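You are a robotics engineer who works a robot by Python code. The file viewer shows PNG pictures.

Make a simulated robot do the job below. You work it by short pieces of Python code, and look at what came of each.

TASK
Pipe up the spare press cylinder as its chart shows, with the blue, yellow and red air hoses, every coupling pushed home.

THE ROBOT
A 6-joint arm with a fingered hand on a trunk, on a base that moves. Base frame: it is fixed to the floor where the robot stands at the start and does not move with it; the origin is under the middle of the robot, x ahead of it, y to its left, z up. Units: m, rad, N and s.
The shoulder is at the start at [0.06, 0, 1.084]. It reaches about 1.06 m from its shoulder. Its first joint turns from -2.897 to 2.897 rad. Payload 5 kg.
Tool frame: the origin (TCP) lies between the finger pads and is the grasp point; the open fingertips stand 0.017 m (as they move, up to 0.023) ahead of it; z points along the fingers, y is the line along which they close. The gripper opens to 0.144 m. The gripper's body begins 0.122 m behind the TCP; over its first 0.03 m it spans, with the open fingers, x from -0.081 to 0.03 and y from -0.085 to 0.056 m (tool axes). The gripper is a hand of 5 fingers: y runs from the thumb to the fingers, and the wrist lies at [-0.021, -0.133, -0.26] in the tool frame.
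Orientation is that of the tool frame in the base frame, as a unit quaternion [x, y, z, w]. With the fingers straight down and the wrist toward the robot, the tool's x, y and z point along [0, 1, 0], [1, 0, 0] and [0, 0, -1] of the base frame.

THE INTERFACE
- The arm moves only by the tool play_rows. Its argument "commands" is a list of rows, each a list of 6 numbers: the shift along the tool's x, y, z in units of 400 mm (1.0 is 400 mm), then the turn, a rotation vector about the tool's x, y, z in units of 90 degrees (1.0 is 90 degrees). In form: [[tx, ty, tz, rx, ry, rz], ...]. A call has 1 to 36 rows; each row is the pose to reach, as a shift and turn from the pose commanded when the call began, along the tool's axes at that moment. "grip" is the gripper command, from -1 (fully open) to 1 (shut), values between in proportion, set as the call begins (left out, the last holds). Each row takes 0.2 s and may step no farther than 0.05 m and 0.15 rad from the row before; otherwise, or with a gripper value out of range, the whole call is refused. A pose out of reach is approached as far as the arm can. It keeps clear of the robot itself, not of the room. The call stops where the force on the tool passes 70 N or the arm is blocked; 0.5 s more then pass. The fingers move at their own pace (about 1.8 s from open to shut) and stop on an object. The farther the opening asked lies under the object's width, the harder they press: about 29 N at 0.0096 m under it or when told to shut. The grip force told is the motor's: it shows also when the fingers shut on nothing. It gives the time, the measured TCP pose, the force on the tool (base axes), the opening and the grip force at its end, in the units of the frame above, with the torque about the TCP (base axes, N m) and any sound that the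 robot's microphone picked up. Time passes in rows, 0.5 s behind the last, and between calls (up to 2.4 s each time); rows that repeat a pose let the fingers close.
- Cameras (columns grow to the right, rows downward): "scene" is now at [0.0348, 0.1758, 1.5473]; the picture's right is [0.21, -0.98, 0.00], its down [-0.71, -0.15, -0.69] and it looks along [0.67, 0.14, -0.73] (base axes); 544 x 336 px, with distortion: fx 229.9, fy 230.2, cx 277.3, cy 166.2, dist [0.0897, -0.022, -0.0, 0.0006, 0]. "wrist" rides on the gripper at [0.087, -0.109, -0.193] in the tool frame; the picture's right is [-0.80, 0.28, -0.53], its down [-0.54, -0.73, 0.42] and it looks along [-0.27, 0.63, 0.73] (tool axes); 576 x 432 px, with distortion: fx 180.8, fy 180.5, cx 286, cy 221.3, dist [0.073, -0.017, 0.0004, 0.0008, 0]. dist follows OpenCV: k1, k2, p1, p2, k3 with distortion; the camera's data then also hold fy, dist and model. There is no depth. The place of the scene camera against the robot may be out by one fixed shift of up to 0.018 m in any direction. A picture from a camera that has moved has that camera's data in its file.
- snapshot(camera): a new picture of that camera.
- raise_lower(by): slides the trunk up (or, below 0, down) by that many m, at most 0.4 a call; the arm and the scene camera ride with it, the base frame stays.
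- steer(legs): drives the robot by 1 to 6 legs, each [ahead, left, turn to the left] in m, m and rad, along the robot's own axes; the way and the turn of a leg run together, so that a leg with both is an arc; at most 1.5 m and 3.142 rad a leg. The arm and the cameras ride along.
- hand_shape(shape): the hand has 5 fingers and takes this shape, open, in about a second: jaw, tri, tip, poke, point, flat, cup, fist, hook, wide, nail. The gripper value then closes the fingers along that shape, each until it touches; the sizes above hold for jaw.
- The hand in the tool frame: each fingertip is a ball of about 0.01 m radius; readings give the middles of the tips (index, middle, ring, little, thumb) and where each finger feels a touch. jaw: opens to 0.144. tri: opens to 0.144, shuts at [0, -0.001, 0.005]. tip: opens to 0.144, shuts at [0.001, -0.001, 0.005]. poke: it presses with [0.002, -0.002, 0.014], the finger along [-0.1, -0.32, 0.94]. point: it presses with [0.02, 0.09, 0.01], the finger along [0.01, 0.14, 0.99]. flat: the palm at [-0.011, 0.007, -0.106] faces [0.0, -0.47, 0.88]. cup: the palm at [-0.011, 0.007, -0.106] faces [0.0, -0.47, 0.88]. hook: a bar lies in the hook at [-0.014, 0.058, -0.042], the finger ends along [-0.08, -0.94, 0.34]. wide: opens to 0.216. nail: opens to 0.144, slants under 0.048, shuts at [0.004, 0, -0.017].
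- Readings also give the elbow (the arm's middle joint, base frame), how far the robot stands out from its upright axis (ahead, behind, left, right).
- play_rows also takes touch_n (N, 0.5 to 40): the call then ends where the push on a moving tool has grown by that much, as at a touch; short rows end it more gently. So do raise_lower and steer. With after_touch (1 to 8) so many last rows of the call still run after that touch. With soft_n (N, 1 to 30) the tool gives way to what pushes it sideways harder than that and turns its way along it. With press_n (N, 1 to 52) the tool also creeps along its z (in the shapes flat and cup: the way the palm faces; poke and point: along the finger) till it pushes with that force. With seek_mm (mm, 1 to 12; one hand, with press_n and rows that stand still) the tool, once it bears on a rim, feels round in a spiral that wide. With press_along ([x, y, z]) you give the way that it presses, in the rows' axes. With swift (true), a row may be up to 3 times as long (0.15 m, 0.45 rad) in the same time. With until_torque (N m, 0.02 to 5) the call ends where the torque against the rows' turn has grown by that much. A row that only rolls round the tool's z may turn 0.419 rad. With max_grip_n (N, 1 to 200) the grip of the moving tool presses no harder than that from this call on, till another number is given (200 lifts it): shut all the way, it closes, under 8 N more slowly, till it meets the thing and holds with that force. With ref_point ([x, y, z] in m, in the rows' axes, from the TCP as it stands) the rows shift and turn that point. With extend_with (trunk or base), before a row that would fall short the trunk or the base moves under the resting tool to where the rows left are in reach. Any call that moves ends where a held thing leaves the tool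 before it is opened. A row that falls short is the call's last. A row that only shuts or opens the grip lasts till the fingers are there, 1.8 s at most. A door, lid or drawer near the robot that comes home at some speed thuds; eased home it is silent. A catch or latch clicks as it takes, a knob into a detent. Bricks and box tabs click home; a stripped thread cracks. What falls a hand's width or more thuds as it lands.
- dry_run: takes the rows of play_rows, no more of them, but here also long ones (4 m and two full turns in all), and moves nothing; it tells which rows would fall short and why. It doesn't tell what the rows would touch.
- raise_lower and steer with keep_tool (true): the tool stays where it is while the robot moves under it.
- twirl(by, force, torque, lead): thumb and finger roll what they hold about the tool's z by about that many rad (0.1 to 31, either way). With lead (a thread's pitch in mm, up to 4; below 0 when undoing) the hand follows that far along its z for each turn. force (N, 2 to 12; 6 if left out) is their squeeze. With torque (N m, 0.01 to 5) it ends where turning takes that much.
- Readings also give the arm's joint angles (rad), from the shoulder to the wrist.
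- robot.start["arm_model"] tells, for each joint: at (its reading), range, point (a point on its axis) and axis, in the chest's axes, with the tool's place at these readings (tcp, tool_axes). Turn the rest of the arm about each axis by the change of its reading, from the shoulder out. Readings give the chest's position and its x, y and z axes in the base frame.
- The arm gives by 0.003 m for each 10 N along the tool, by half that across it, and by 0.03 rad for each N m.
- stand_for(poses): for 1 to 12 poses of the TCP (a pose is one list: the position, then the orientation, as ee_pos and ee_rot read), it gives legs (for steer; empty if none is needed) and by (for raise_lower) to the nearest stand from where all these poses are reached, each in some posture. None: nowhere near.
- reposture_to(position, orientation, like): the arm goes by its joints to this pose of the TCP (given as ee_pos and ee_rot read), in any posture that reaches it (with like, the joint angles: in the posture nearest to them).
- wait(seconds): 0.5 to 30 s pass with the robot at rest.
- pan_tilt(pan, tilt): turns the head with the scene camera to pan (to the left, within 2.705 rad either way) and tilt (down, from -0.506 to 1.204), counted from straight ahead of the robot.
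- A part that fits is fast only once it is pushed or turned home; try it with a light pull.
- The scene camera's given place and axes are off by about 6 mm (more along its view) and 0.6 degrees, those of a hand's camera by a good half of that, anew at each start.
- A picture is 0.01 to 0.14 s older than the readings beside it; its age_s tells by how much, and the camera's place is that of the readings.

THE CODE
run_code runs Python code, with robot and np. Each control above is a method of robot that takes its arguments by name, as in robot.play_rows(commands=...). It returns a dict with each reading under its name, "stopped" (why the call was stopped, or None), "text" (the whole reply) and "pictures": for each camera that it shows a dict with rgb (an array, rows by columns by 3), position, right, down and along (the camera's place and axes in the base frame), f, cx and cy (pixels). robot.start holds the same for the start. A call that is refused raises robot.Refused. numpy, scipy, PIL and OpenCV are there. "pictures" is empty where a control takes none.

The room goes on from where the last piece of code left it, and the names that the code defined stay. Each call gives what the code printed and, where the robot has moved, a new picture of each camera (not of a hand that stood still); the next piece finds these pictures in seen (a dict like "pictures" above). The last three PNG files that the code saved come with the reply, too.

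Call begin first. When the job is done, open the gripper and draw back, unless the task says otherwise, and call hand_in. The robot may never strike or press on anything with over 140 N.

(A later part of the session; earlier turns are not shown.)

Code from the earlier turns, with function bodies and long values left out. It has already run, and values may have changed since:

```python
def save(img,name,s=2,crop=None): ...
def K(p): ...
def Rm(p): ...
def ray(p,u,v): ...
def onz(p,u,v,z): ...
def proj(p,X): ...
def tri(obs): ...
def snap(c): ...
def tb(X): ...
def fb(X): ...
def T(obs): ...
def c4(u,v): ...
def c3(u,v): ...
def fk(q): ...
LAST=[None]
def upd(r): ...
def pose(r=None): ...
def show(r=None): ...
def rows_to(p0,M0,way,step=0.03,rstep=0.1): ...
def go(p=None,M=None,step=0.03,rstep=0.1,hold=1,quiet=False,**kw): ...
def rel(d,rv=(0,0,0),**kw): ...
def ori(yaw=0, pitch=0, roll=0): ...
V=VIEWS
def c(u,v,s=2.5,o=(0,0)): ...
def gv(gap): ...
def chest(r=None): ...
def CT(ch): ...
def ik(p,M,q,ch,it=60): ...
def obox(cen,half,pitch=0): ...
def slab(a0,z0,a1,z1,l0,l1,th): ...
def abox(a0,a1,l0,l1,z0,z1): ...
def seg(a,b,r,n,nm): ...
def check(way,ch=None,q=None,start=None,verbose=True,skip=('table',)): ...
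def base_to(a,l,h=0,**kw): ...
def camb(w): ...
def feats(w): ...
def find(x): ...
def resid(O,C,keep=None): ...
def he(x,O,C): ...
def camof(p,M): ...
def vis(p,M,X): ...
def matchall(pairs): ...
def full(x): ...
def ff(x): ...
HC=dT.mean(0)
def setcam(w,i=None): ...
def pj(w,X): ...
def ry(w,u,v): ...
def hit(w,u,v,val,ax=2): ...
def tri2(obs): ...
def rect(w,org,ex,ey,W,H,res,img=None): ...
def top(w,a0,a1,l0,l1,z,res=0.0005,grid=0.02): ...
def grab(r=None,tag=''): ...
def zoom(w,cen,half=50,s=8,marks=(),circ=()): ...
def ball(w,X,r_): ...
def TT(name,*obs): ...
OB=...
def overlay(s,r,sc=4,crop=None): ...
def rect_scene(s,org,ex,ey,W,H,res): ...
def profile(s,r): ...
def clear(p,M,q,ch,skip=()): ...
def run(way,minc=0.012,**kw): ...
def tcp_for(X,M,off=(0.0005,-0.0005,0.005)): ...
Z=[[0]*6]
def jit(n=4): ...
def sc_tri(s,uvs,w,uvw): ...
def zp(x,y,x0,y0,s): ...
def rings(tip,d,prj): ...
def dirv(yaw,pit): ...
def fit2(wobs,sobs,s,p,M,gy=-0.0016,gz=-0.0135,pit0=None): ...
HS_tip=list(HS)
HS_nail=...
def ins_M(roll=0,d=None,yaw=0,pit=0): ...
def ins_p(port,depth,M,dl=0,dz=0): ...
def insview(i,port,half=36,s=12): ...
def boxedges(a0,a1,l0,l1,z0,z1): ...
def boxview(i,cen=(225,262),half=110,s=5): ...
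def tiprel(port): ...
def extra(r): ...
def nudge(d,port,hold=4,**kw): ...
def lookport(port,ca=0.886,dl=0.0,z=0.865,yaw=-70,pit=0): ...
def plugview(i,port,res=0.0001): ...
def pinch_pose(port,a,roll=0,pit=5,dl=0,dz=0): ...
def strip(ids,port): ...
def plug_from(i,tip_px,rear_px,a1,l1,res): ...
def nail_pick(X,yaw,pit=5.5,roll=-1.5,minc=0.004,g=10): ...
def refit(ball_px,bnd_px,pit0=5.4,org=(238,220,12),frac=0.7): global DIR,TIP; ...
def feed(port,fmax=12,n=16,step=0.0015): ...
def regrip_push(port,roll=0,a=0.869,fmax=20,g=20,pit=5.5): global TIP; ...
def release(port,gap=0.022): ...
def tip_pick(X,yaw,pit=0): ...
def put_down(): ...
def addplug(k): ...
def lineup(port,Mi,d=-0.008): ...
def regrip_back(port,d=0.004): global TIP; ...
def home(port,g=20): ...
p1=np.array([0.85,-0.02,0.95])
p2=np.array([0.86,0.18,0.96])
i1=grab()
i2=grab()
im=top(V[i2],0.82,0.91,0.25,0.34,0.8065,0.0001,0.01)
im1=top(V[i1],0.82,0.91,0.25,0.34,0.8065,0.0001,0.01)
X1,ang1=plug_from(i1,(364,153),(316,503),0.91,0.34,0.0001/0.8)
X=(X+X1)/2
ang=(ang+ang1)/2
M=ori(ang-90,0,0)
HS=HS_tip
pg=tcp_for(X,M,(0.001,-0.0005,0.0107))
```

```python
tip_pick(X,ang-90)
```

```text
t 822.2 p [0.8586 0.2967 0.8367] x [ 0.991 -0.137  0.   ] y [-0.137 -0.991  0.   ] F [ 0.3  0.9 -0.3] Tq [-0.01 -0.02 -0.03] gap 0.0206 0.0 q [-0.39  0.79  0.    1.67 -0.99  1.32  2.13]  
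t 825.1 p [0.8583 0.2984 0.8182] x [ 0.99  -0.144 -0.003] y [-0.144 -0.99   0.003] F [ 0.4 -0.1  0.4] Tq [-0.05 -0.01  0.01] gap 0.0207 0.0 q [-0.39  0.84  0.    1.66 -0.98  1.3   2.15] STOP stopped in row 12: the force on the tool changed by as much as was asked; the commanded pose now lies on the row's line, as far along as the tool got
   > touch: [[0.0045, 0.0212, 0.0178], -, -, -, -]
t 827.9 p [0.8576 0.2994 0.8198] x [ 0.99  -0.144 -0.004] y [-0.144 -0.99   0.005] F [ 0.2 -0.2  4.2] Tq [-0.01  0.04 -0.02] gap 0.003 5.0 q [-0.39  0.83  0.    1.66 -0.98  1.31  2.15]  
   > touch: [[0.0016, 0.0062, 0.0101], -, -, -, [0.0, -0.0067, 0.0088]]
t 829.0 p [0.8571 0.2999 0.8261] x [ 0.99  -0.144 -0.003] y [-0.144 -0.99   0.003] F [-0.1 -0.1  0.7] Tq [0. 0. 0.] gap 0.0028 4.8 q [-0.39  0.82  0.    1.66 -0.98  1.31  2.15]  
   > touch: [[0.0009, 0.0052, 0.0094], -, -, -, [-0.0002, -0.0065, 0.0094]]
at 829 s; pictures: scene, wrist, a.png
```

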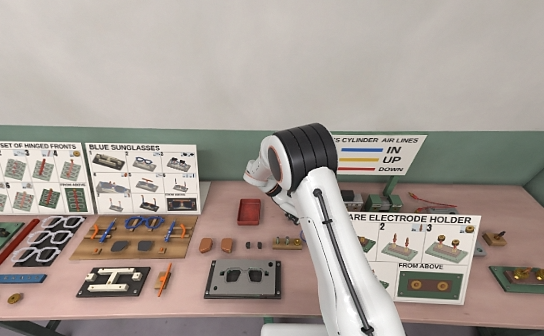

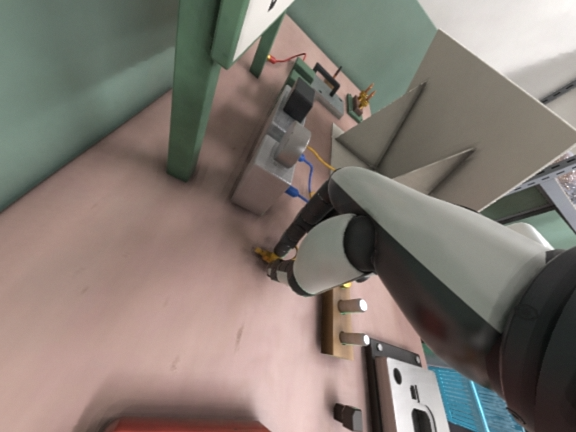

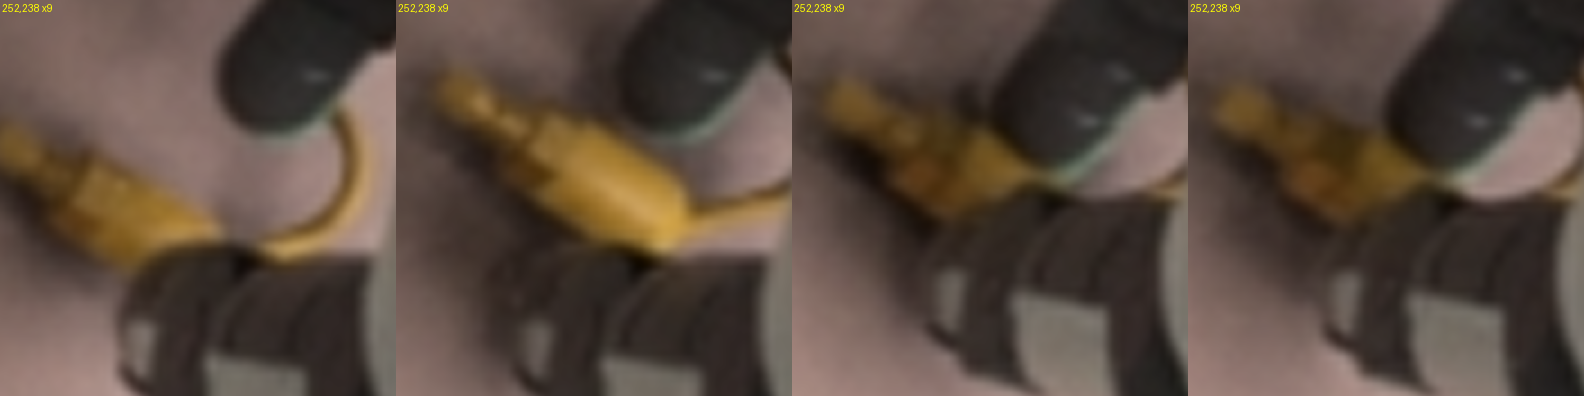

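```python
M=ori(-65,0,0)
run([(np.array([0.895,0.34,0.828]),M)],step=0.006,rstep=0.05,hold=2)
put_down()
M2=ori(-70,0,0);o=M2@HC
run([(np.array([0.875,0.31,0.92]),M2)],step=0.015,hold=3);i1=grab()
save(top(V[i1],0.76,0.96,0.18,0.42,0.8065,0.0003),'a.png',1)
```

```text
t 831.5 p [0.8866 0.3303 0.8271] x [ 0.958  0.287 -0.003] y [ 0.287 -0.958 -0.002] F [ 1.1 -1.   2.3] Tq [-0.    0.01  0.  ] gap 0.0 5.2 q [-0.44  0.78  0.    1.73 -1.12  1.1   2.03] STOP stopped in row 11: the held thing left the tool; the commanded pose is now the measured one
Traceback (most recent call last):
  File "code94", line 2, in <module>
    run([(np.array([0.895,0.34,0.828]),M)],step=0.006,rstep=0.05,hold=2)
    ~~~^^^^^^^^^^^^^^^^^^^^^^^^^^^^^^^^^^^^^^^^^^^^^^^^^^^^^^^^^^^^^^^^^
  File "code23", line 22, in run
    if r['stopped']: raise RuntimeError('stopped')
                     ^^^^^^^^^^^^^^^^^^^^^^^^^^^^^
RuntimeError: stopped
at 832 s; pictures: scene, wrist
```

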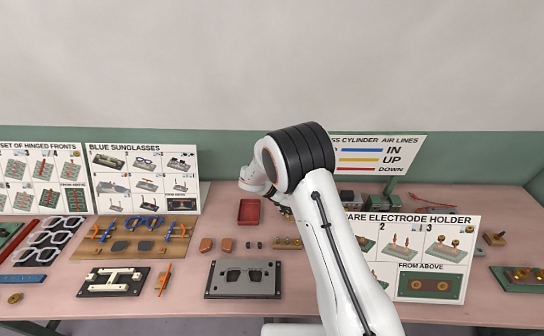

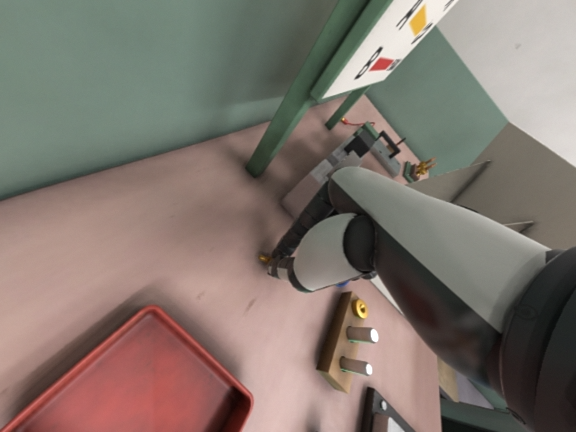

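```python
rel([0,0,0.012],step=0.004)
r=upd(robot.play_rows(commands=Z*3,grip=gv(0.02)))
rel([0,0,0.05],step=0.015)
M2=ori(-70,0,0)
run([(np.array([0.875,0.31,0.92]),M2)],step=0.015,hold=3);i1=grab()
run([(np.array([0.86,0.25,0.935]),M2)],step=0.015,hold=3);i2=grab()
save(np.hstack([top(V[i],0.76,0.96,0.18,0.42,0.8065,0.0003) for i in (i1,i2)]),'a.png',1)
```

```text
t 833.0 p [0.8849 0.3303 0.8378] x [ 0.958  0.287 -0.003] y [ 0.287 -0.958 -0.002] F [-0.4  0.8  0.4] Tq [ 0.01 -0.01  0.02] gap 0.0 5.1 q [-0.44  0.76  0.    1.74 -1.12  1.11  2.01]  
t 835.7 p [0.8844 0.3295 0.8876] x [ 0.958  0.287 -0.003] y [ 0.287 -0.958 -0.002] F [-0.2 -0.5 -0.4] Tq [ 0.01 -0.01 -0.02] gap 0.0193 0.0 q [-0.44  0.66  0.    1.76 -1.1   1.18  1.92]  
t 837.0 p [0.8748 0.3106 0.9211] x [0.94  0.342 0.   ] y [ 0.342 -0.94   0.   ] F [-0.1  0.2  0. ] Tq [ 0.03 -0.01  0.02] gap 0.0193 0.1 q [-0.41  0.54  0.    1.86 -1.12  1.14  1.88]  
t 838.7 p [0.8623 0.2494 0.9341] x [0.94  0.342 0.   ] y [ 0.342 -0.94   0.   ] F [ 0.4  0.1 -1. ] Tq [0.02 0.02 0.03] gap 0.0193 0.0 q [-0.31  0.44  0.    1.97 -1.15  1.07  1.86]
at 839 s; pictures: scene, wrist, a.png
```

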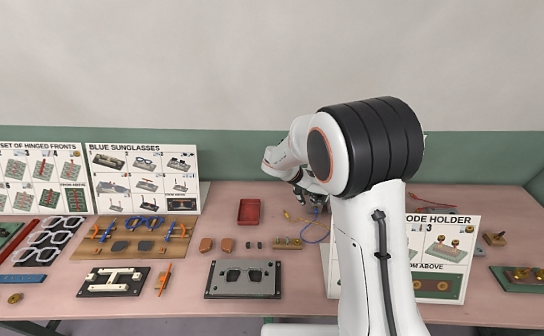

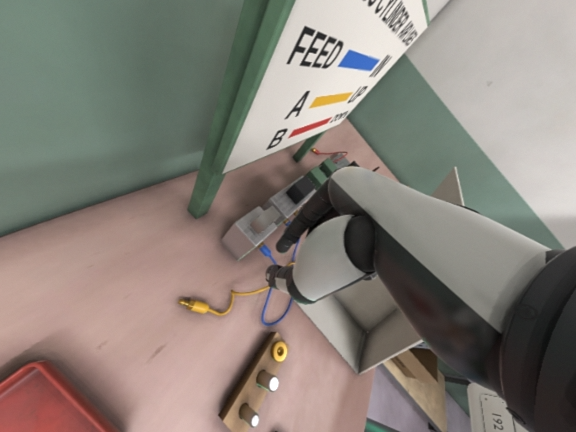

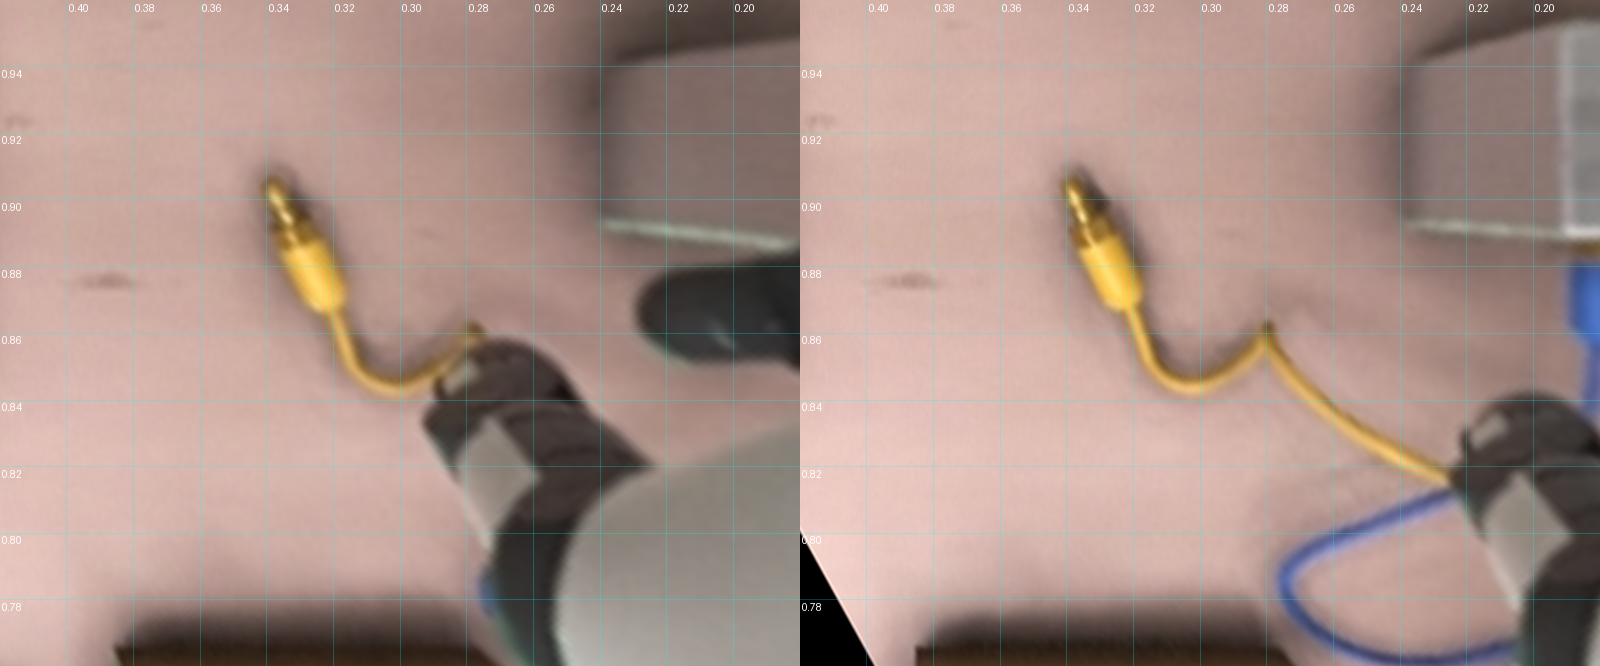

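```python
save(np.hstack([top(V[i],0.85,0.92,0.29,0.36,0.8065,0.0001,0.01) for i in (i1,i2)]),'a.png',1)
M=ori(-65,5.5,-1.5)
run([(np.array([0.86,0.33,0.95]),M)],step=0.02)
r=upd(robot.hand_shape(shape='nail'));HS=HS_nail
r=upd(robot.play_rows(commands=Z*9,grip=gv(0.024)));show()
```

```text
t 840.2 p [0.8597 0.3299 0.9496] x [0.903 0.418 0.096] y [ 0.418 -0.908  0.027] F [-0.3 -0.1  0.4] Tq [-0.    0.01 -0.03] gap 0.0193 0.1 q [-0.48  0.41  0.    1.99 -1.2   1.08  2.  ]  
t 845.4 p [0.8597 0.3299 0.9497] x [0.903 0.418 0.094] y [ 0.418 -0.908  0.026] F [ 0.8 -0.6  0.3] Tq [ 0.01 -0.01  0.  ] gap 0.0249 0.2 q [-0.48  0.41  0.    1.99 -1.19  1.07  2.  ]
at 845 s; pictures: scene, wrist, a.png
```

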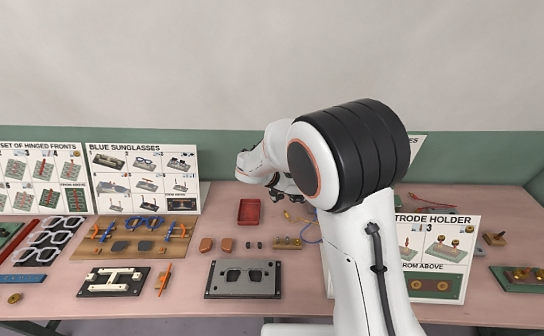

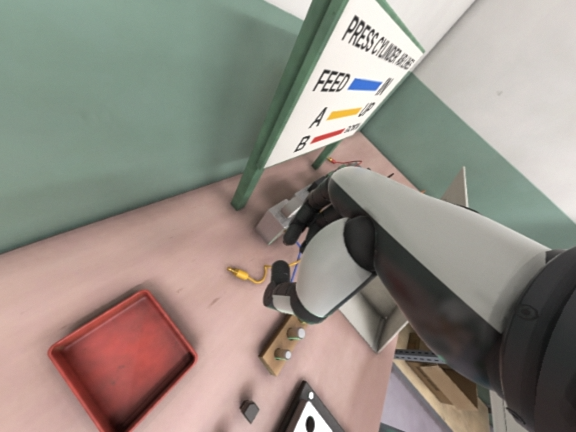

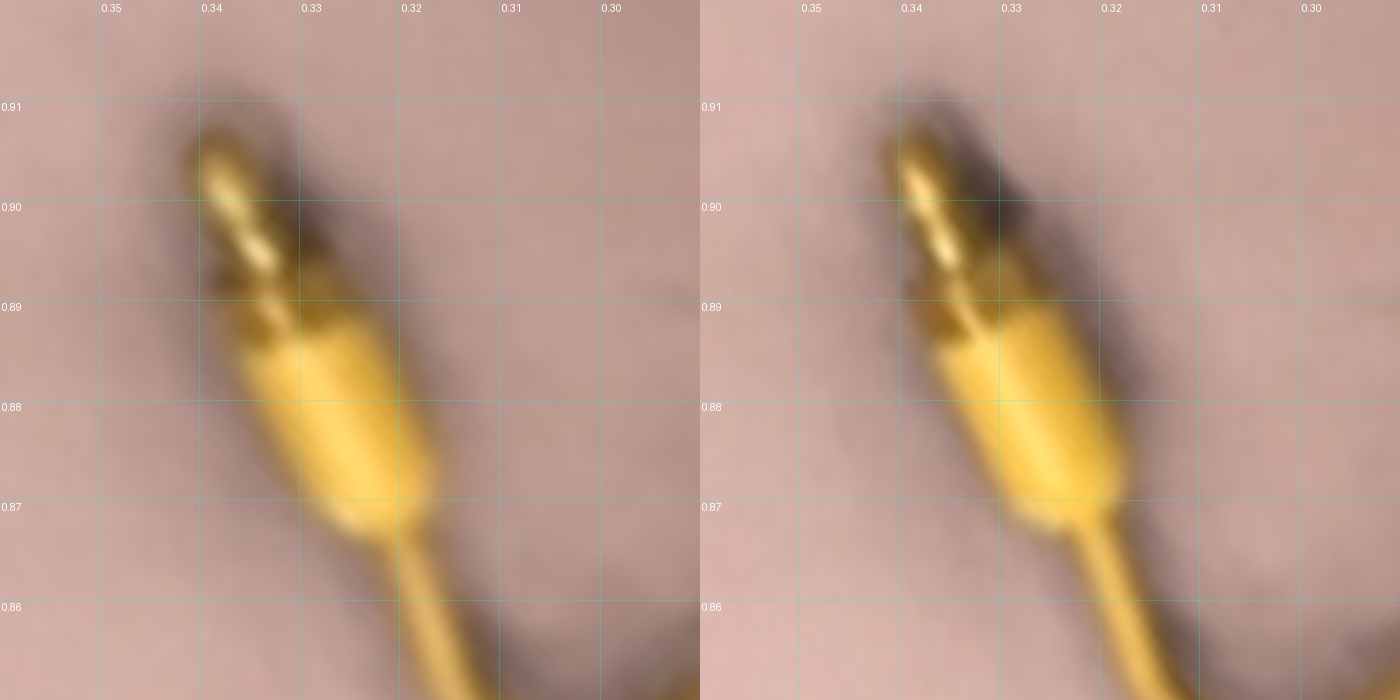

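```python
X1,ang1=plug_from(i1,(203,128),(385,540),0.92,0.36,0.0001)
X2,ang2=plug_from(i2,(898-700,125),(1080-700,532),0.92,0.36,0.0001)
X=(X1+X2)/2;ang=(ang1+ang2)/2
i=nail_pick(X,ang-90)
```

```text
len 0.04504087032906892 grip at [0.8779 0.3268] ang 23.83332828373441
len 0.044583965727602176 grip at [0.8785 0.3272] ang 24.092973329984254
t 851.6 p [0.8762 0.3241 0.7944] x [0.909 0.407 0.09 ] y [ 0.406 -0.913  0.027] F [-0.4 -0.7  0.4] Tq [0.01 0.04 0.  ] gap 0.025 0.0 q [-0.45  0.78  0.    1.89 -1.35  0.9   2.35] STOP stopped in row 11: the force on the tool changed by as much as was asked; the commanded pose now lies on the row's line, as far along as the tool got
   > touch: [-, -, -, -, [-0.0031, -0.0151, -0.0056]]
t 855.1 p [0.8757 0.3229 0.7932] x [0.909 0.407 0.091] y [ 0.406 -0.913  0.025] F [0.3 0.4 5.4] Tq [ 0.05 -0.01 -0.01] gap 0.0087 4.9 q [-0.45  0.78  0.    1.89 -1.35  0.89  2.35]  
   > touch: [[0.0065, 0.0064, -0.0125], -, -, -, [0.0011, -0.0082, -0.0133]]
t 857.1 p [0.8748 0.3238 0.8048] x [0.909 0.407 0.09 ] y [ 0.406 -0.913  0.027] F [ 0.1 -0.3 -0.1] Tq [-0.01  0.01  0.  ] gap 0.0067 9.6 q [-0.45  0.76  0.    1.9  -1.34  0.9   2.33]  
   > touch: [[0.0033, 0.0049, -0.0135], -, -, -, [0.0027, -0.0082, -0.0145]]
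at 857 s; pictures: scene, wrist, a.png
```

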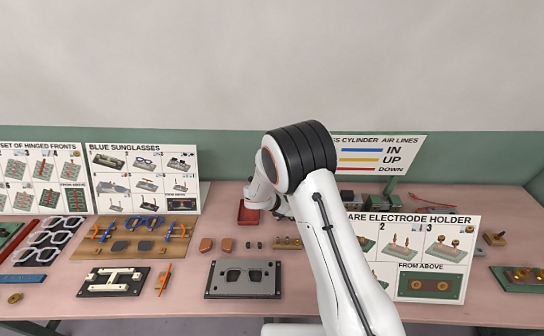

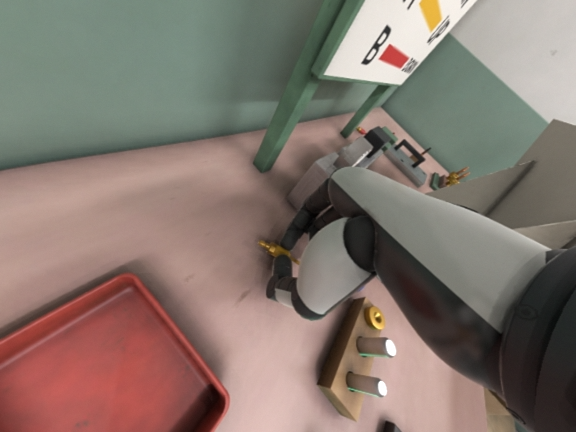

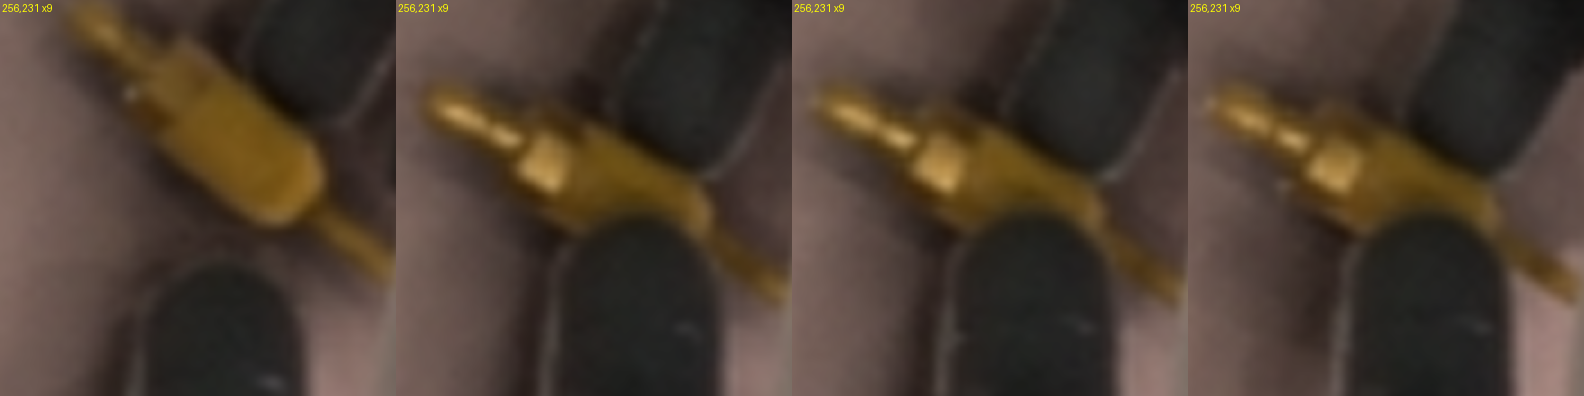

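```python
print(OB['gus'],OB['el'])
TIP=np.array([.034,-.003,-.0113]);DIR=dirv(np.radians(-3),np.radians(5.5))
Mi=ins_M(0);pU=ins_p('UP',-0.012,Mi);print(pU)
way=[(np.array([0.865,0.325,0.87]),pose()[1]),(np.array([0.85,0.32,0.93]),Mi),(np.array([0.85,0.2,0.95]),Mi),(np.array([0.85,0.08,0.97]),Mi)]
q,_=check(way)
way2=[(np.array([0.85,-0.03,0.95]),Mi),(pU+[0,0,0.06],Mi),(pU,Mi)]
check(way2,q=q,start=way[-1])
ch=chest();print(ch)
ch2=ch.copy();ch2[1]=0.03
check(way2,ch=ch2,q=q,start=way[-1])
```

```text
(array([ 0.711 , -0.0025,  0.895 ]), array([0.002 , 0.1375, 0.0999]), array([[ 0.9507, -0.    , -0.3102],
       [ 0.    ,  1.    , -0.    ],
       [ 0.3102,  0.    ,  0.9507]])) (array([ 0.647 , -0.0065,  0.936 ]), array([0.004 , 0.2115, 0.1501]), array([[ 0.8662,  0.    ,  0.4997],
       [ 0.    ,  1.    ,  0.    ],
       [-0.4997,  0.    ,  0.8662]]))
[ 0.8461 -0.1176  0.8356]
[0.865 0.325 0.87 ] err 0.000 q [-0.47  0.6   0.    1.96 -1.26  0.97  2.19] min|q6| 0.93 worst [(0.021, 'reg', 'index1'), (0.027, 'gauge', 'index1')] end [(0.029, 'gauge', 'index1'), (0.04, 'reg', 'index')]
[0.85 0.32 0.93] err 0.000 q [-0.47  0.56  0.    1.8  -1.04  1.37  2.13] min|q6| 1.05 worst [(0.029, 'gauge', 'index1'), (0.044, 'reg', 'index')] end [(0.062, 'gauge', 'index'), (0.078, 'reg', 'index')]
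[0.85 0.2  0.95] err 0.000 q [-0.25  0.44  0.    1.95 -1.1   1.23  2.06] min|q6| 1.23 worst [(0.03, 'el', 'knuck'), (0.054, 'gauge', 'index')] end [(0.03, 'el', 'knuck'), (0.054, 'gauge', 'index')]
[0.85 0.08 0.97] err 0.000 q [-0.01  0.37  0.    1.99 -1.15  1.1   1.94] min|q6| 1.10 worst [(0.03, 'el', 'knuck'), (0.052, 'air', 'cam')] end [(0.033, 'el', 'knuck'), (0.042, 'air', 'cam')]
[ 0.85 -0.03  0.95] err 0.000 q [ 0.22  0.43  0.    1.96 -1.19  0.93  1.89] min|q6| 0.93 worst [(0.03, 'el', 'knuck'), (0.04, 'air', 'cam')] end [(0.03, 'el', 'knuck'), (0.04, 'air', 'cam')]
[ 0.8461 -0.1176  0.8956] err 0.000 q [ 0.39  0.58  0.    1.88 -1.28  0.77  1.95] min|q6| 0.77 worst [(0.028, 'el', 'palm'), (0.041, 'air', 'cam')] end [(0.034, 'el', 'palm'), (0.043, 'cyl', 'index')]
[ 0.8461 -0.1176  0.8356] err 0.000 q [ 0.39  0.71  0.    1.86 -1.4   0.72  2.13] min|q6| 0.72 worst [(0.024, 'el', 'wrist'), (0.03, 'cyl', 'thumb')] end [(0.024, 'el', 'wrist'), (0.03, 'cyl', 'thumb')]
[ 0.2711  0.2124  1.1732 -0.0009]
[ 0.85 -0.03  0.95] err 0.000 q [-0.16  0.42  0.    1.98 -1.13  1.16  2.04] min|q6| 1.16 worst [(0.03, 'el', 'knuck'), (0.04, 'air', 'cam')] end [(0.03, 'el', 'knuck'), (0.04, 'air', 'cam')]
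[ 0.8461 -0.1176  0.8956] err 0.000 q [ 0.02  0.51  0.    2.01 -1.22  0.96  2.13] min|q6| 0.96 worst [(0.028, 'el', 'palm'), (0.041, 'air', 'cam')] end [(0.034, 'el', 'palm'), (0.043, 'cyl', 'index')]
[ 0.8461 -0.1176  0.8356] err 0.000 q [ 0.02  0.64  0.    1.99 -1.3   0.88  2.29] min|q6| 0.88 worst [(0.024, 'el', 'wrist'), (0.03, 'cyl', 'thumb')] end [(0.024, 'el', 'wrist'), (0.03, 'cyl', 'thumb')]
at 857 s; pictures: none, as the robot has not moved
```

```python
run(way,step=0.012,rstep=0.06,hold=2);i=grab()
save(zoom(V[i],(278,253),22,12),'a.png',1)
```

```text
t 867.7 p [0.8514 0.0794 0.9721] x [ 0.994 -0.048  0.096] y [-0.048 -0.999 -0.005] F [ 0.4 -0.2  0.6] Tq [-0.01  0.01  0.03] gap 0.0067 10.3 q [ 0.01  0.36  0.    1.99 -1.14  1.09  1.93]  
   > touch: [[0.004, 0.0052, -0.0134], -, -, -, [0.0031, -0.0083, -0.0155]]
at 868 s; pictures: scene, wrist, a.png
```

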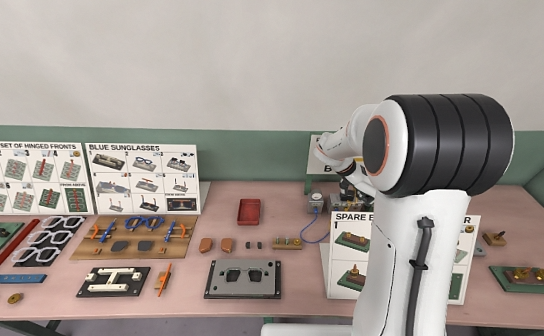

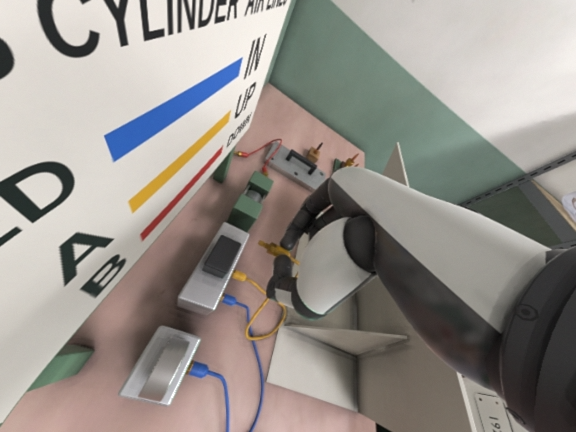

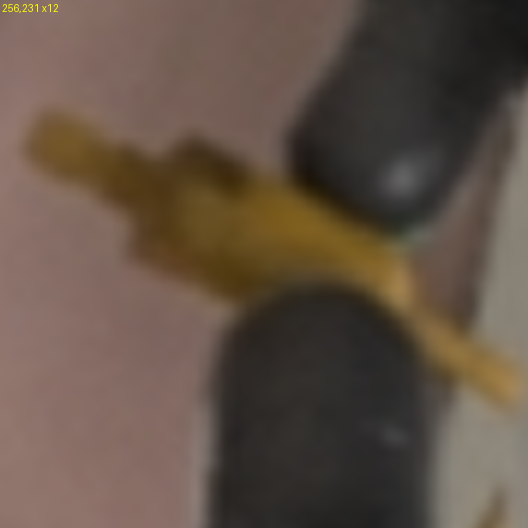

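```python
base_to(0.271,0.04,keep_tool=True)
run([(np.array([0.85,-0.03,0.95]),Mi)],step=0.012,hold=2);ia=grab()
run([(pU+[0,0,0.06],Mi)],step=0.01,hold=2);ib=grab()
save(np.hstack([V[ia]['rgb'][200:432,130:400],V[ib]['rgb'][200:432,130:400]]),'a.png',3)
```

```text
base [0.2663 0.0413 1.174  0.0041]
t 871.5 p [0.8509 0.0783 0.9706] x [ 0.995 -0.048  0.088] y [-0.047 -0.999 -0.007] F [-0.4  0.2 -0.5] Tq [-0.01  0.02  0.01] gap 0.0067 9.6 q [-0.33  0.43  0.    1.89 -1.07  1.34  2.01]  
   > touch: [[0.0041, 0.0043, -0.0138], -, -, -, [0.0029, -0.008, -0.0152]]
t 874.0 p [ 0.8493 -0.0299  0.9496] x [ 0.995 -0.048  0.091] y [-0.048 -0.999 -0.004] F [ 0.  -0.3  0.1] Tq [0.01 0.02 0.  ] gap 0.0066 10.0 q [-0.12  0.4   0.    1.99 -1.13  1.14  2.03]  
   > touch: [[0.0042, 0.0047, -0.0139], -, -, -, [0.003, -0.0079, -0.0154]]
t 876.7 p [ 0.8476 -0.1167  0.8949] x [ 0.994 -0.055  0.098] y [-0.056 -0.998  0.005] F [ 0.3 -0.1 -0.5] Tq [-0.01  0.01 -0.01] gap 0.0066 10.3 q [ 0.06  0.51  0.    2.01 -1.24  0.94  2.13]  
   > touch: [[0.0035, 0.0053, -0.0142], -, -, -, [0.0026, -0.008, -0.0148]]
at 877 s; pictures: scene, wrist, a.png
```

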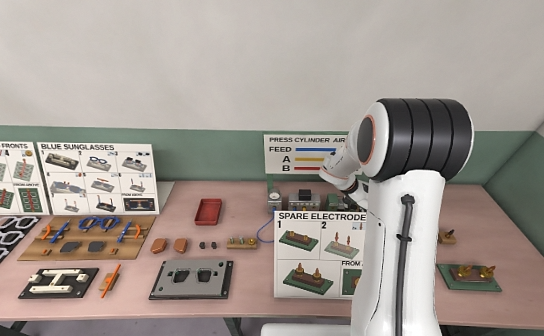

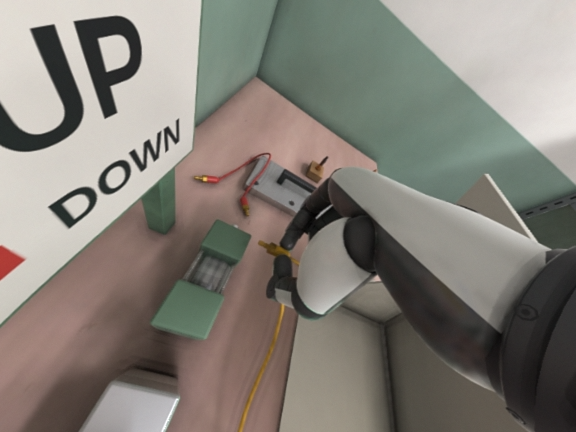

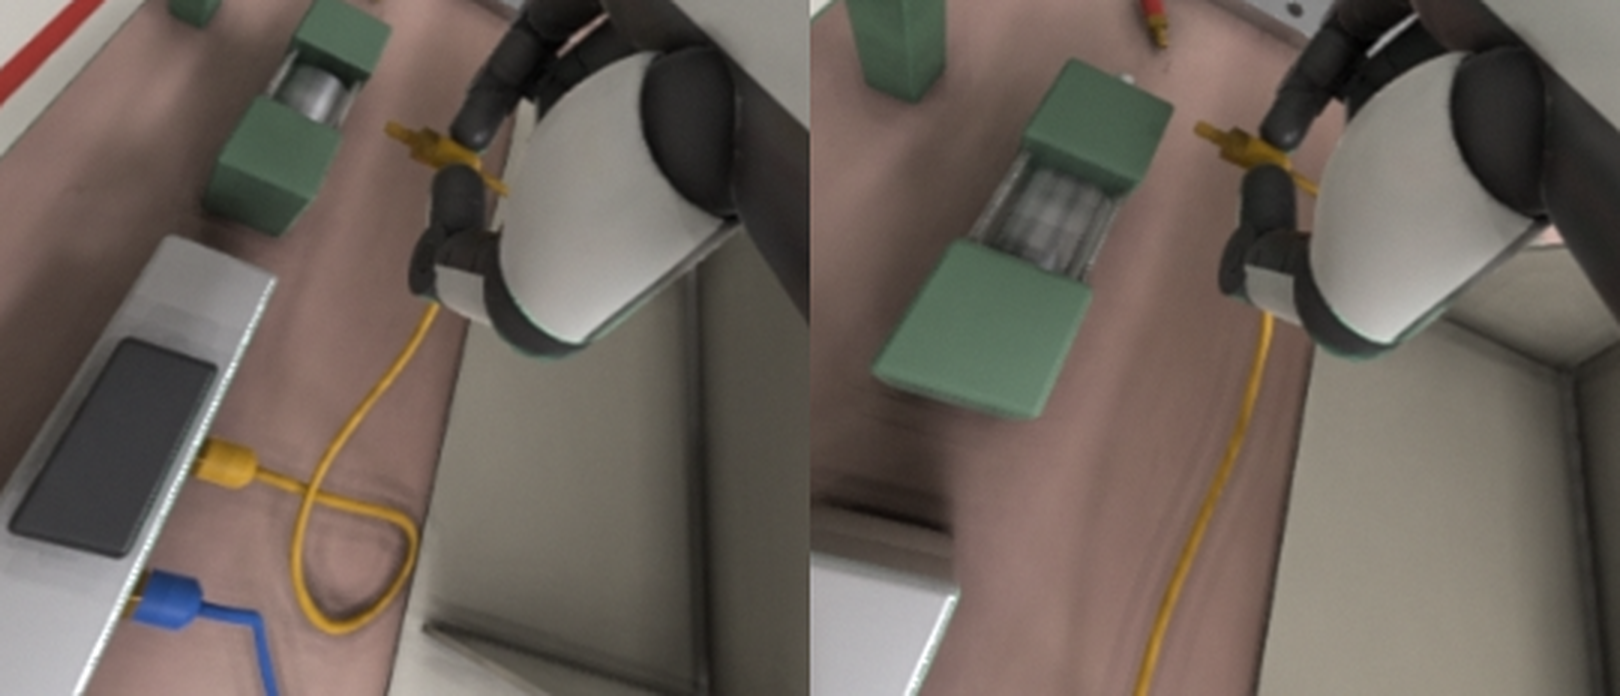

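```python
run([(pU+[0,0,0.02],Mi),(pU,Mi)],step=0.006,hold=3);i=grab()
save(insview(i,'UP',30),'a.png',1)
```

```text
t 880.4 p [ 0.8466 -0.1172  0.8363] x [ 0.994 -0.047  0.095] y [-0.048 -0.999  0.004] F [-1.1  0.3  0.6] Tq [ 0.   -0.01  0.  ] gap 0.0061 10.1 q [ 0.05  0.64  0.    2.   -1.32  0.87  2.29]  
   > touch: [[0.0042, 0.0052, -0.0148], -, -, -, [0.0032, -0.0079, -0.0149]]
at 880 s; pictures: scene, wrist, a.png
```

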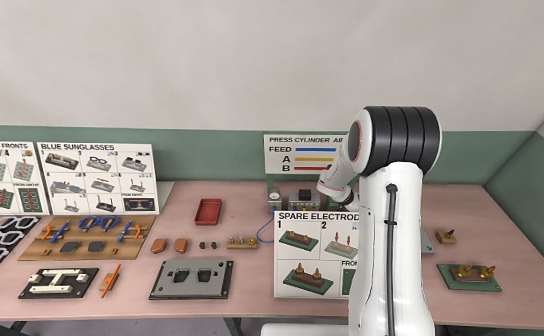

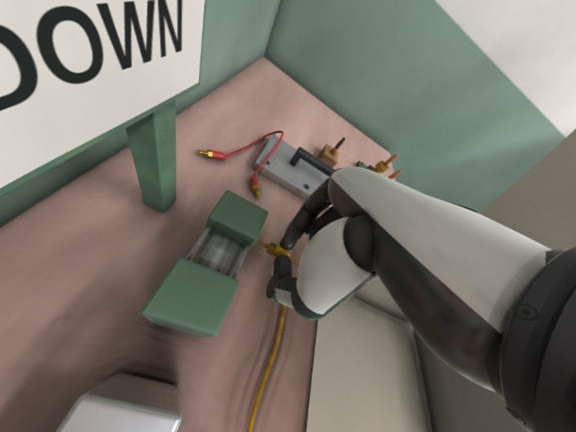

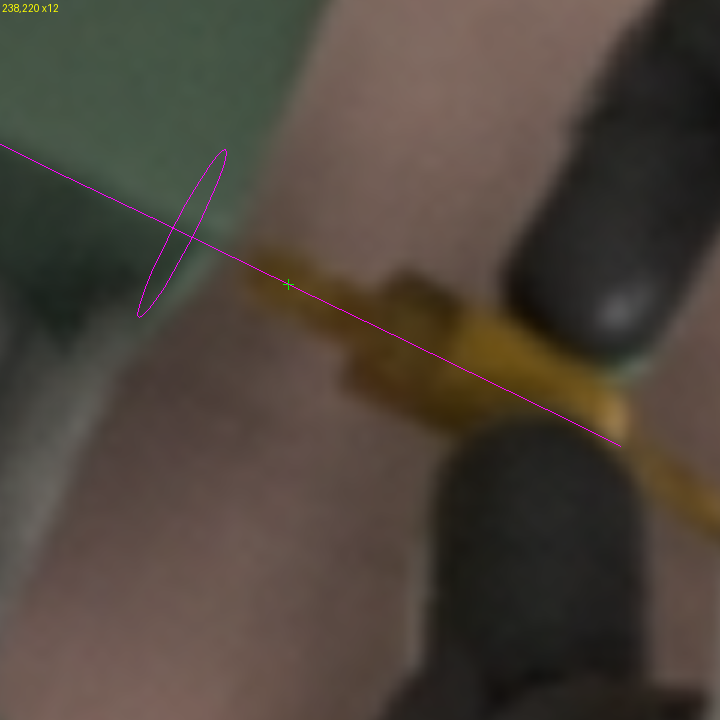

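```python
refit((277,279),(441,366),pit0=5.5,frac=0.45);print(TIP,DIR)
Mi=ins_M(0);i=lineup('UP',Mi)
save(insview(i,'UP',30),'a.png',1)
```

```text
tip [ 0.038  -0.0027 -0.01  ] yaw,pitch [-1.6  5.5] shift [0. 0.] res [ 0.   0.1  0.1 -0.4 -0.3  0.2  0.   0.   0. ]
[ 0.0383 -0.0027 -0.01  ] [ 0.9953 -0.0121  0.0961]
t 881.5 p [ 0.8457 -0.1203  0.8358] x [ 0.995 -0.018  0.095] y [-0.018 -1.    -0.006] F [-0.3  0.1  0. ] Tq [-0.02 -0.02 -0.05] gap 0.0063 9.8 q [ 0.07  0.63  0.    2.02 -1.34  0.84  2.29]  
   > touch: [[0.0044, 0.006, -0.0142], -, -, -, [0.0026, -0.0076, -0.0149]]
[-0.0081 -0.0021 -0.0007]
d [2.     1.6962 1.0063] tip [-7.9  1.6  0. ] F [0. 0. 0.] Tq [-0.01 -0.02  0.  ] gap 0.0063 9.4 [[4, 6, -14], None, None, None, [3, -8, -15]] []
at 883 s; pictures: scene, wrist, a.png
```

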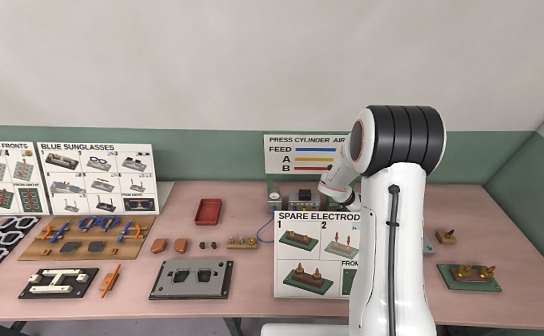

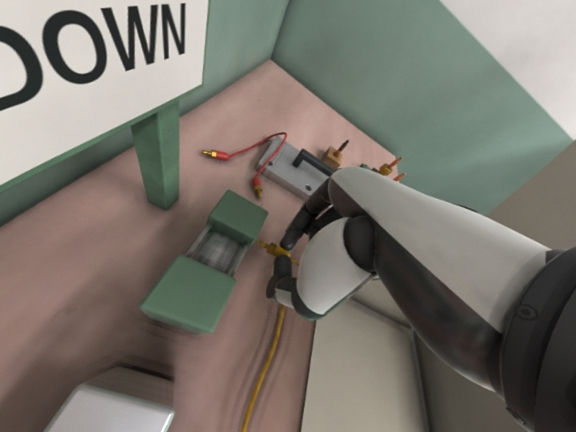

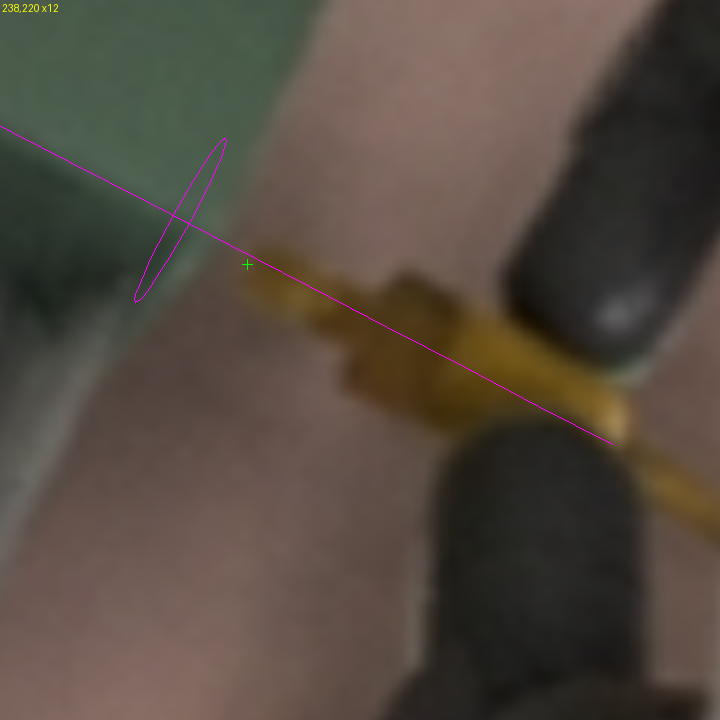

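```python
nudge([0.002,-0.001,0.0003],'UP')
e=tiprel('UP')
if abs(e[1])>0.0008: nudge([0.0015,-e[1]*0.6,(0.0006-e[2])*0.6],'UP')
feed('UP',fmax=7,n=13);i=grab()
save(insview(i,'UP',30),'a.png',1)
```

```text
d [ 2.  -1.   0.3] tip [-6.5  0.9  1.4] F [-0.2 -0.3 -0.2] Tq [0.01 0.01 0.03] gap 0.0063 9.8 [[5, 5, -14], None, None, None, [3, -8, -15]] []
d [ 1.5    -0.5689 -0.5053] tip [-3.4 -0.8  1.1] F [ 0.  -0.1 -0. ] Tq [-0.03  0.01  0.02] gap 0.0063 10.0 [[4, 5, -14], None, None, None, [4, -8, -15]] []
d [1.5 0.  0. ] tip [-1.5 -0.3  1.2] F [ 0.3 -0.1 -0.2] Tq [-0.01 -0.02 -0.01] gap 0.0063 9.7 [[3, 5, -14], None, None, None, [4, -8, -15]] []
d [1.5 0.  0. ] tip [-0.   0.6  0.4] F [ 0.3 -0.1 -0.3] Tq [-0.    0.01 -0.02] gap 0.0062 9.2 [[5, 5, -14], None, None, None, [3, -8, -15]] []
d [1.5 0.  0. ] tip [-0.2  0.7  1.8] F [-0.4 -0.6 -0.3] Tq [-0.01  0.01 -0.03] gap 0.0057 9.7 [[5, 4, -14], None, None, None, [4, -8, -14]] []
d [1.5 0.  0. ] tip [ 2.4 -0.5  1.9] F [-0.6 -1.  -0.3] Tq [ 0.01  0.02 -0.02] gap 0.0057 10.0 [[5, 5, -14], None, None, None, [2, -8, -15]] []
d [ 1.5    -0.2853  0.    ] tip [ 4.  -1.3  1.8] F [-2.1 -0.7 -0.4] Tq [-0.04 -0.03 -0.06] gap 0.0057 10.0 [[5, 5, -14], None, None, None, [3, -8, -15]] []
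d [1.5 0.  0. ] tip [ 5.1 -1.8  1.7] F [-3.7 -0.8  0. ] Tq [ 0.   -0.03 -0.01] gap 0.0057 10.0 [[4, 5, -14], None, None, None, [3, -8, -15]] []
d [1.5 0.  0. ] tip [ 3.7 -1.2  1.3] F [-4.8 -1.1  0.1] Tq [ 0.02 -0.1  -0.05] gap 0.0056 10.0 [[5, 5, -14], None, None, None, [3, -8, -15]] []
d [ 1.5    -0.3349  0.    ] tip [ 6.6 -1.1  1.8] F [-4.1 -0.4  0.2] Tq [ 0.   -0.07  0.02] gap 0.0057 9.8 [[5, 4, -14], None, None, None, [3, -8, -15]] []
d [1.5 0.  0. ] tip [ 5.9 -1.2  1.6] F [-5.5 -0.5  0.1] Tq [-0.01 -0.06  0.02] gap 0.0057 10.0 [[5, 5, -14], None, None, None, [4, -8, -15]] []
d [1.5 0.  0. ] tip [ 8.8 -0.7  1.9] F [-7.8 -0.6  0.1] Tq [ 0.02 -0.11 -0.02] gap 0.0057 9.7 [[5, 5, -14], None, None, None, [3, -8, -15]] []
at 897 s; pictures: scene, wrist, a.png
```

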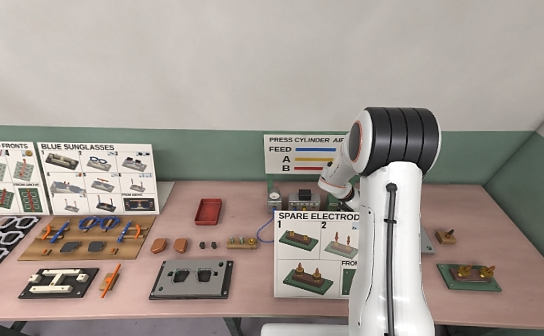

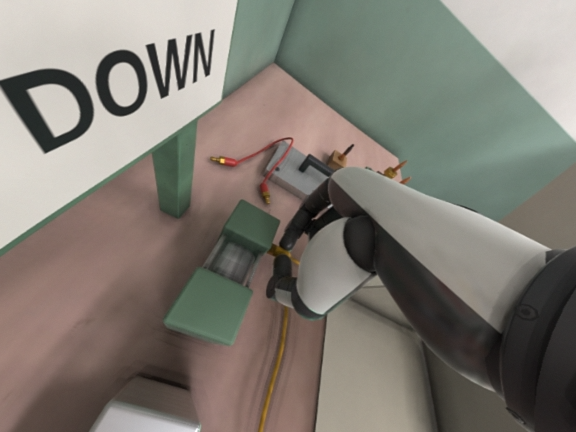

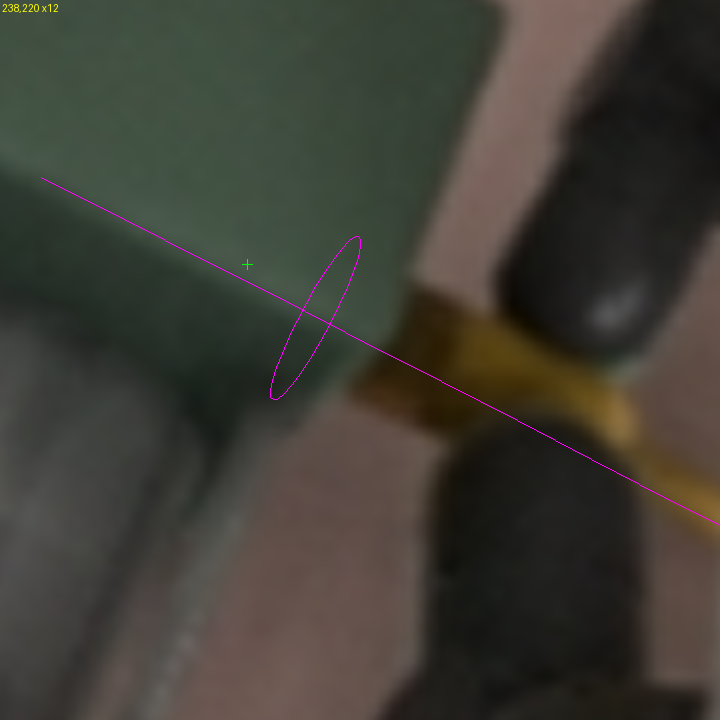

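```python
ok=home('UP');i=grab();print(ok)
save(insview(i,'UP',30),'a.png',1)
```

```text
d [0 0 0] tip [ 8.9 -0.7  1.9] F [-7.5 -0.1  0.5] Tq [ 0.   -0.13  0.01] gap 0.0044 20.1 [[5, 5, -14], None, None, None, [3, -6, -15]] []
d [1.5 0.  0. ] tip [ 9.2 -0.8  1.6] F [-9.3 -0.   0.8] Tq [-0.01 -0.16  0.  ] gap 0.0044 20.3 [[5, 5, -13], None, None, None, [3, -7, -15]] []
d [1.5   0.    0.246] tip [ 9.1 -2.1  1.4] F [-10.7  -0.    0.9] Tq [ 0.   -0.14  0.  ] gap 0.0044 19.8 [[5, 5, -14], None, None, None, [3, -6, -15]] []
d [1.5   0.    0.279] tip [10.5 -2.4  1.7] F [-13.1   0.2   0.5] Tq [ 0.01 -0.19 -0.03] gap 0.0044 19.7 [[5, 5, -14], None, None, None, [3, -6, -15]] []
d [1.5 0.  0. ] tip [11.5 -2.3 -0. ] F [-15.6   0.4   1.4] Tq [-0.01 -0.25  0.01] gap 0.005 20.1 [[5, 5, -14], None, None, None, [3, -7, -14]] []
d [1.5  0.   0.42] tip [11.3 -1.9  1.6] F [-16.9   0.5   0.8] Tq [ 0.   -0.25  0.01] gap 0.005 20.1 [[6, 5, -15], None, None, None, [3, -7, -15]] []
d [1.5   0.    0.246] tip [11.9 -1.9  1.8] F [-17.4   0.8   0.3] Tq [ 0.03 -0.25 -0.01] gap 0.005 20.4 [[4, 4, -14], None, None, None, [3, -7, -15]] []
d [1.5 0.  0. ] tip [16.3 -2.1  2.6] F [-15.1   2.9  -0.9] Tq [-0.07 -0.23  0.  ] gap 0.0046 20.0 [[5, 5, -14], None, None, None, [3, -7, -15]] ['heard: snap']
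SNAP
d [ 1.5    0.8   -0.282] tip [16.5 -1.9  2.4] F [-16.7   1.    0.5] Tq [-0.04 -0.23  0.03] gap 0.0046 20.0 [[5, 5, -14], None, None, None, [3, -7, -15]] []
d [1.5    0.2966 0.    ] tip [17.9 -1.3  2.1] F [-16.3  -0.    0.2] Tq [-0.   -0.26 -0.05] gap 0.0046 20.3 [[4, 5, -12], None, None, None, [0, -7, -15]] []
d [1.5 0.  0. ] tip [18.6 -1.3  2.1] F [-17.8   1.    0.8] Tq [-0.02 -0.27 -0.08] gap 0.0046 20.3 [[4, 5, -13], None, None, None, [0, -8, -16]] []
d [1.5    0.2951 0.    ] tip [19.  -0.6  1.7] F [-18.9  -1.1   0.8] Tq [ 0.01 -0.28 -0.07] gap 0.0046 19.6 [[4, 5, -13], None, None, None, [-1, -7, -15]] []
True
at 910 s; pictures: scene, wrist, a.png
```

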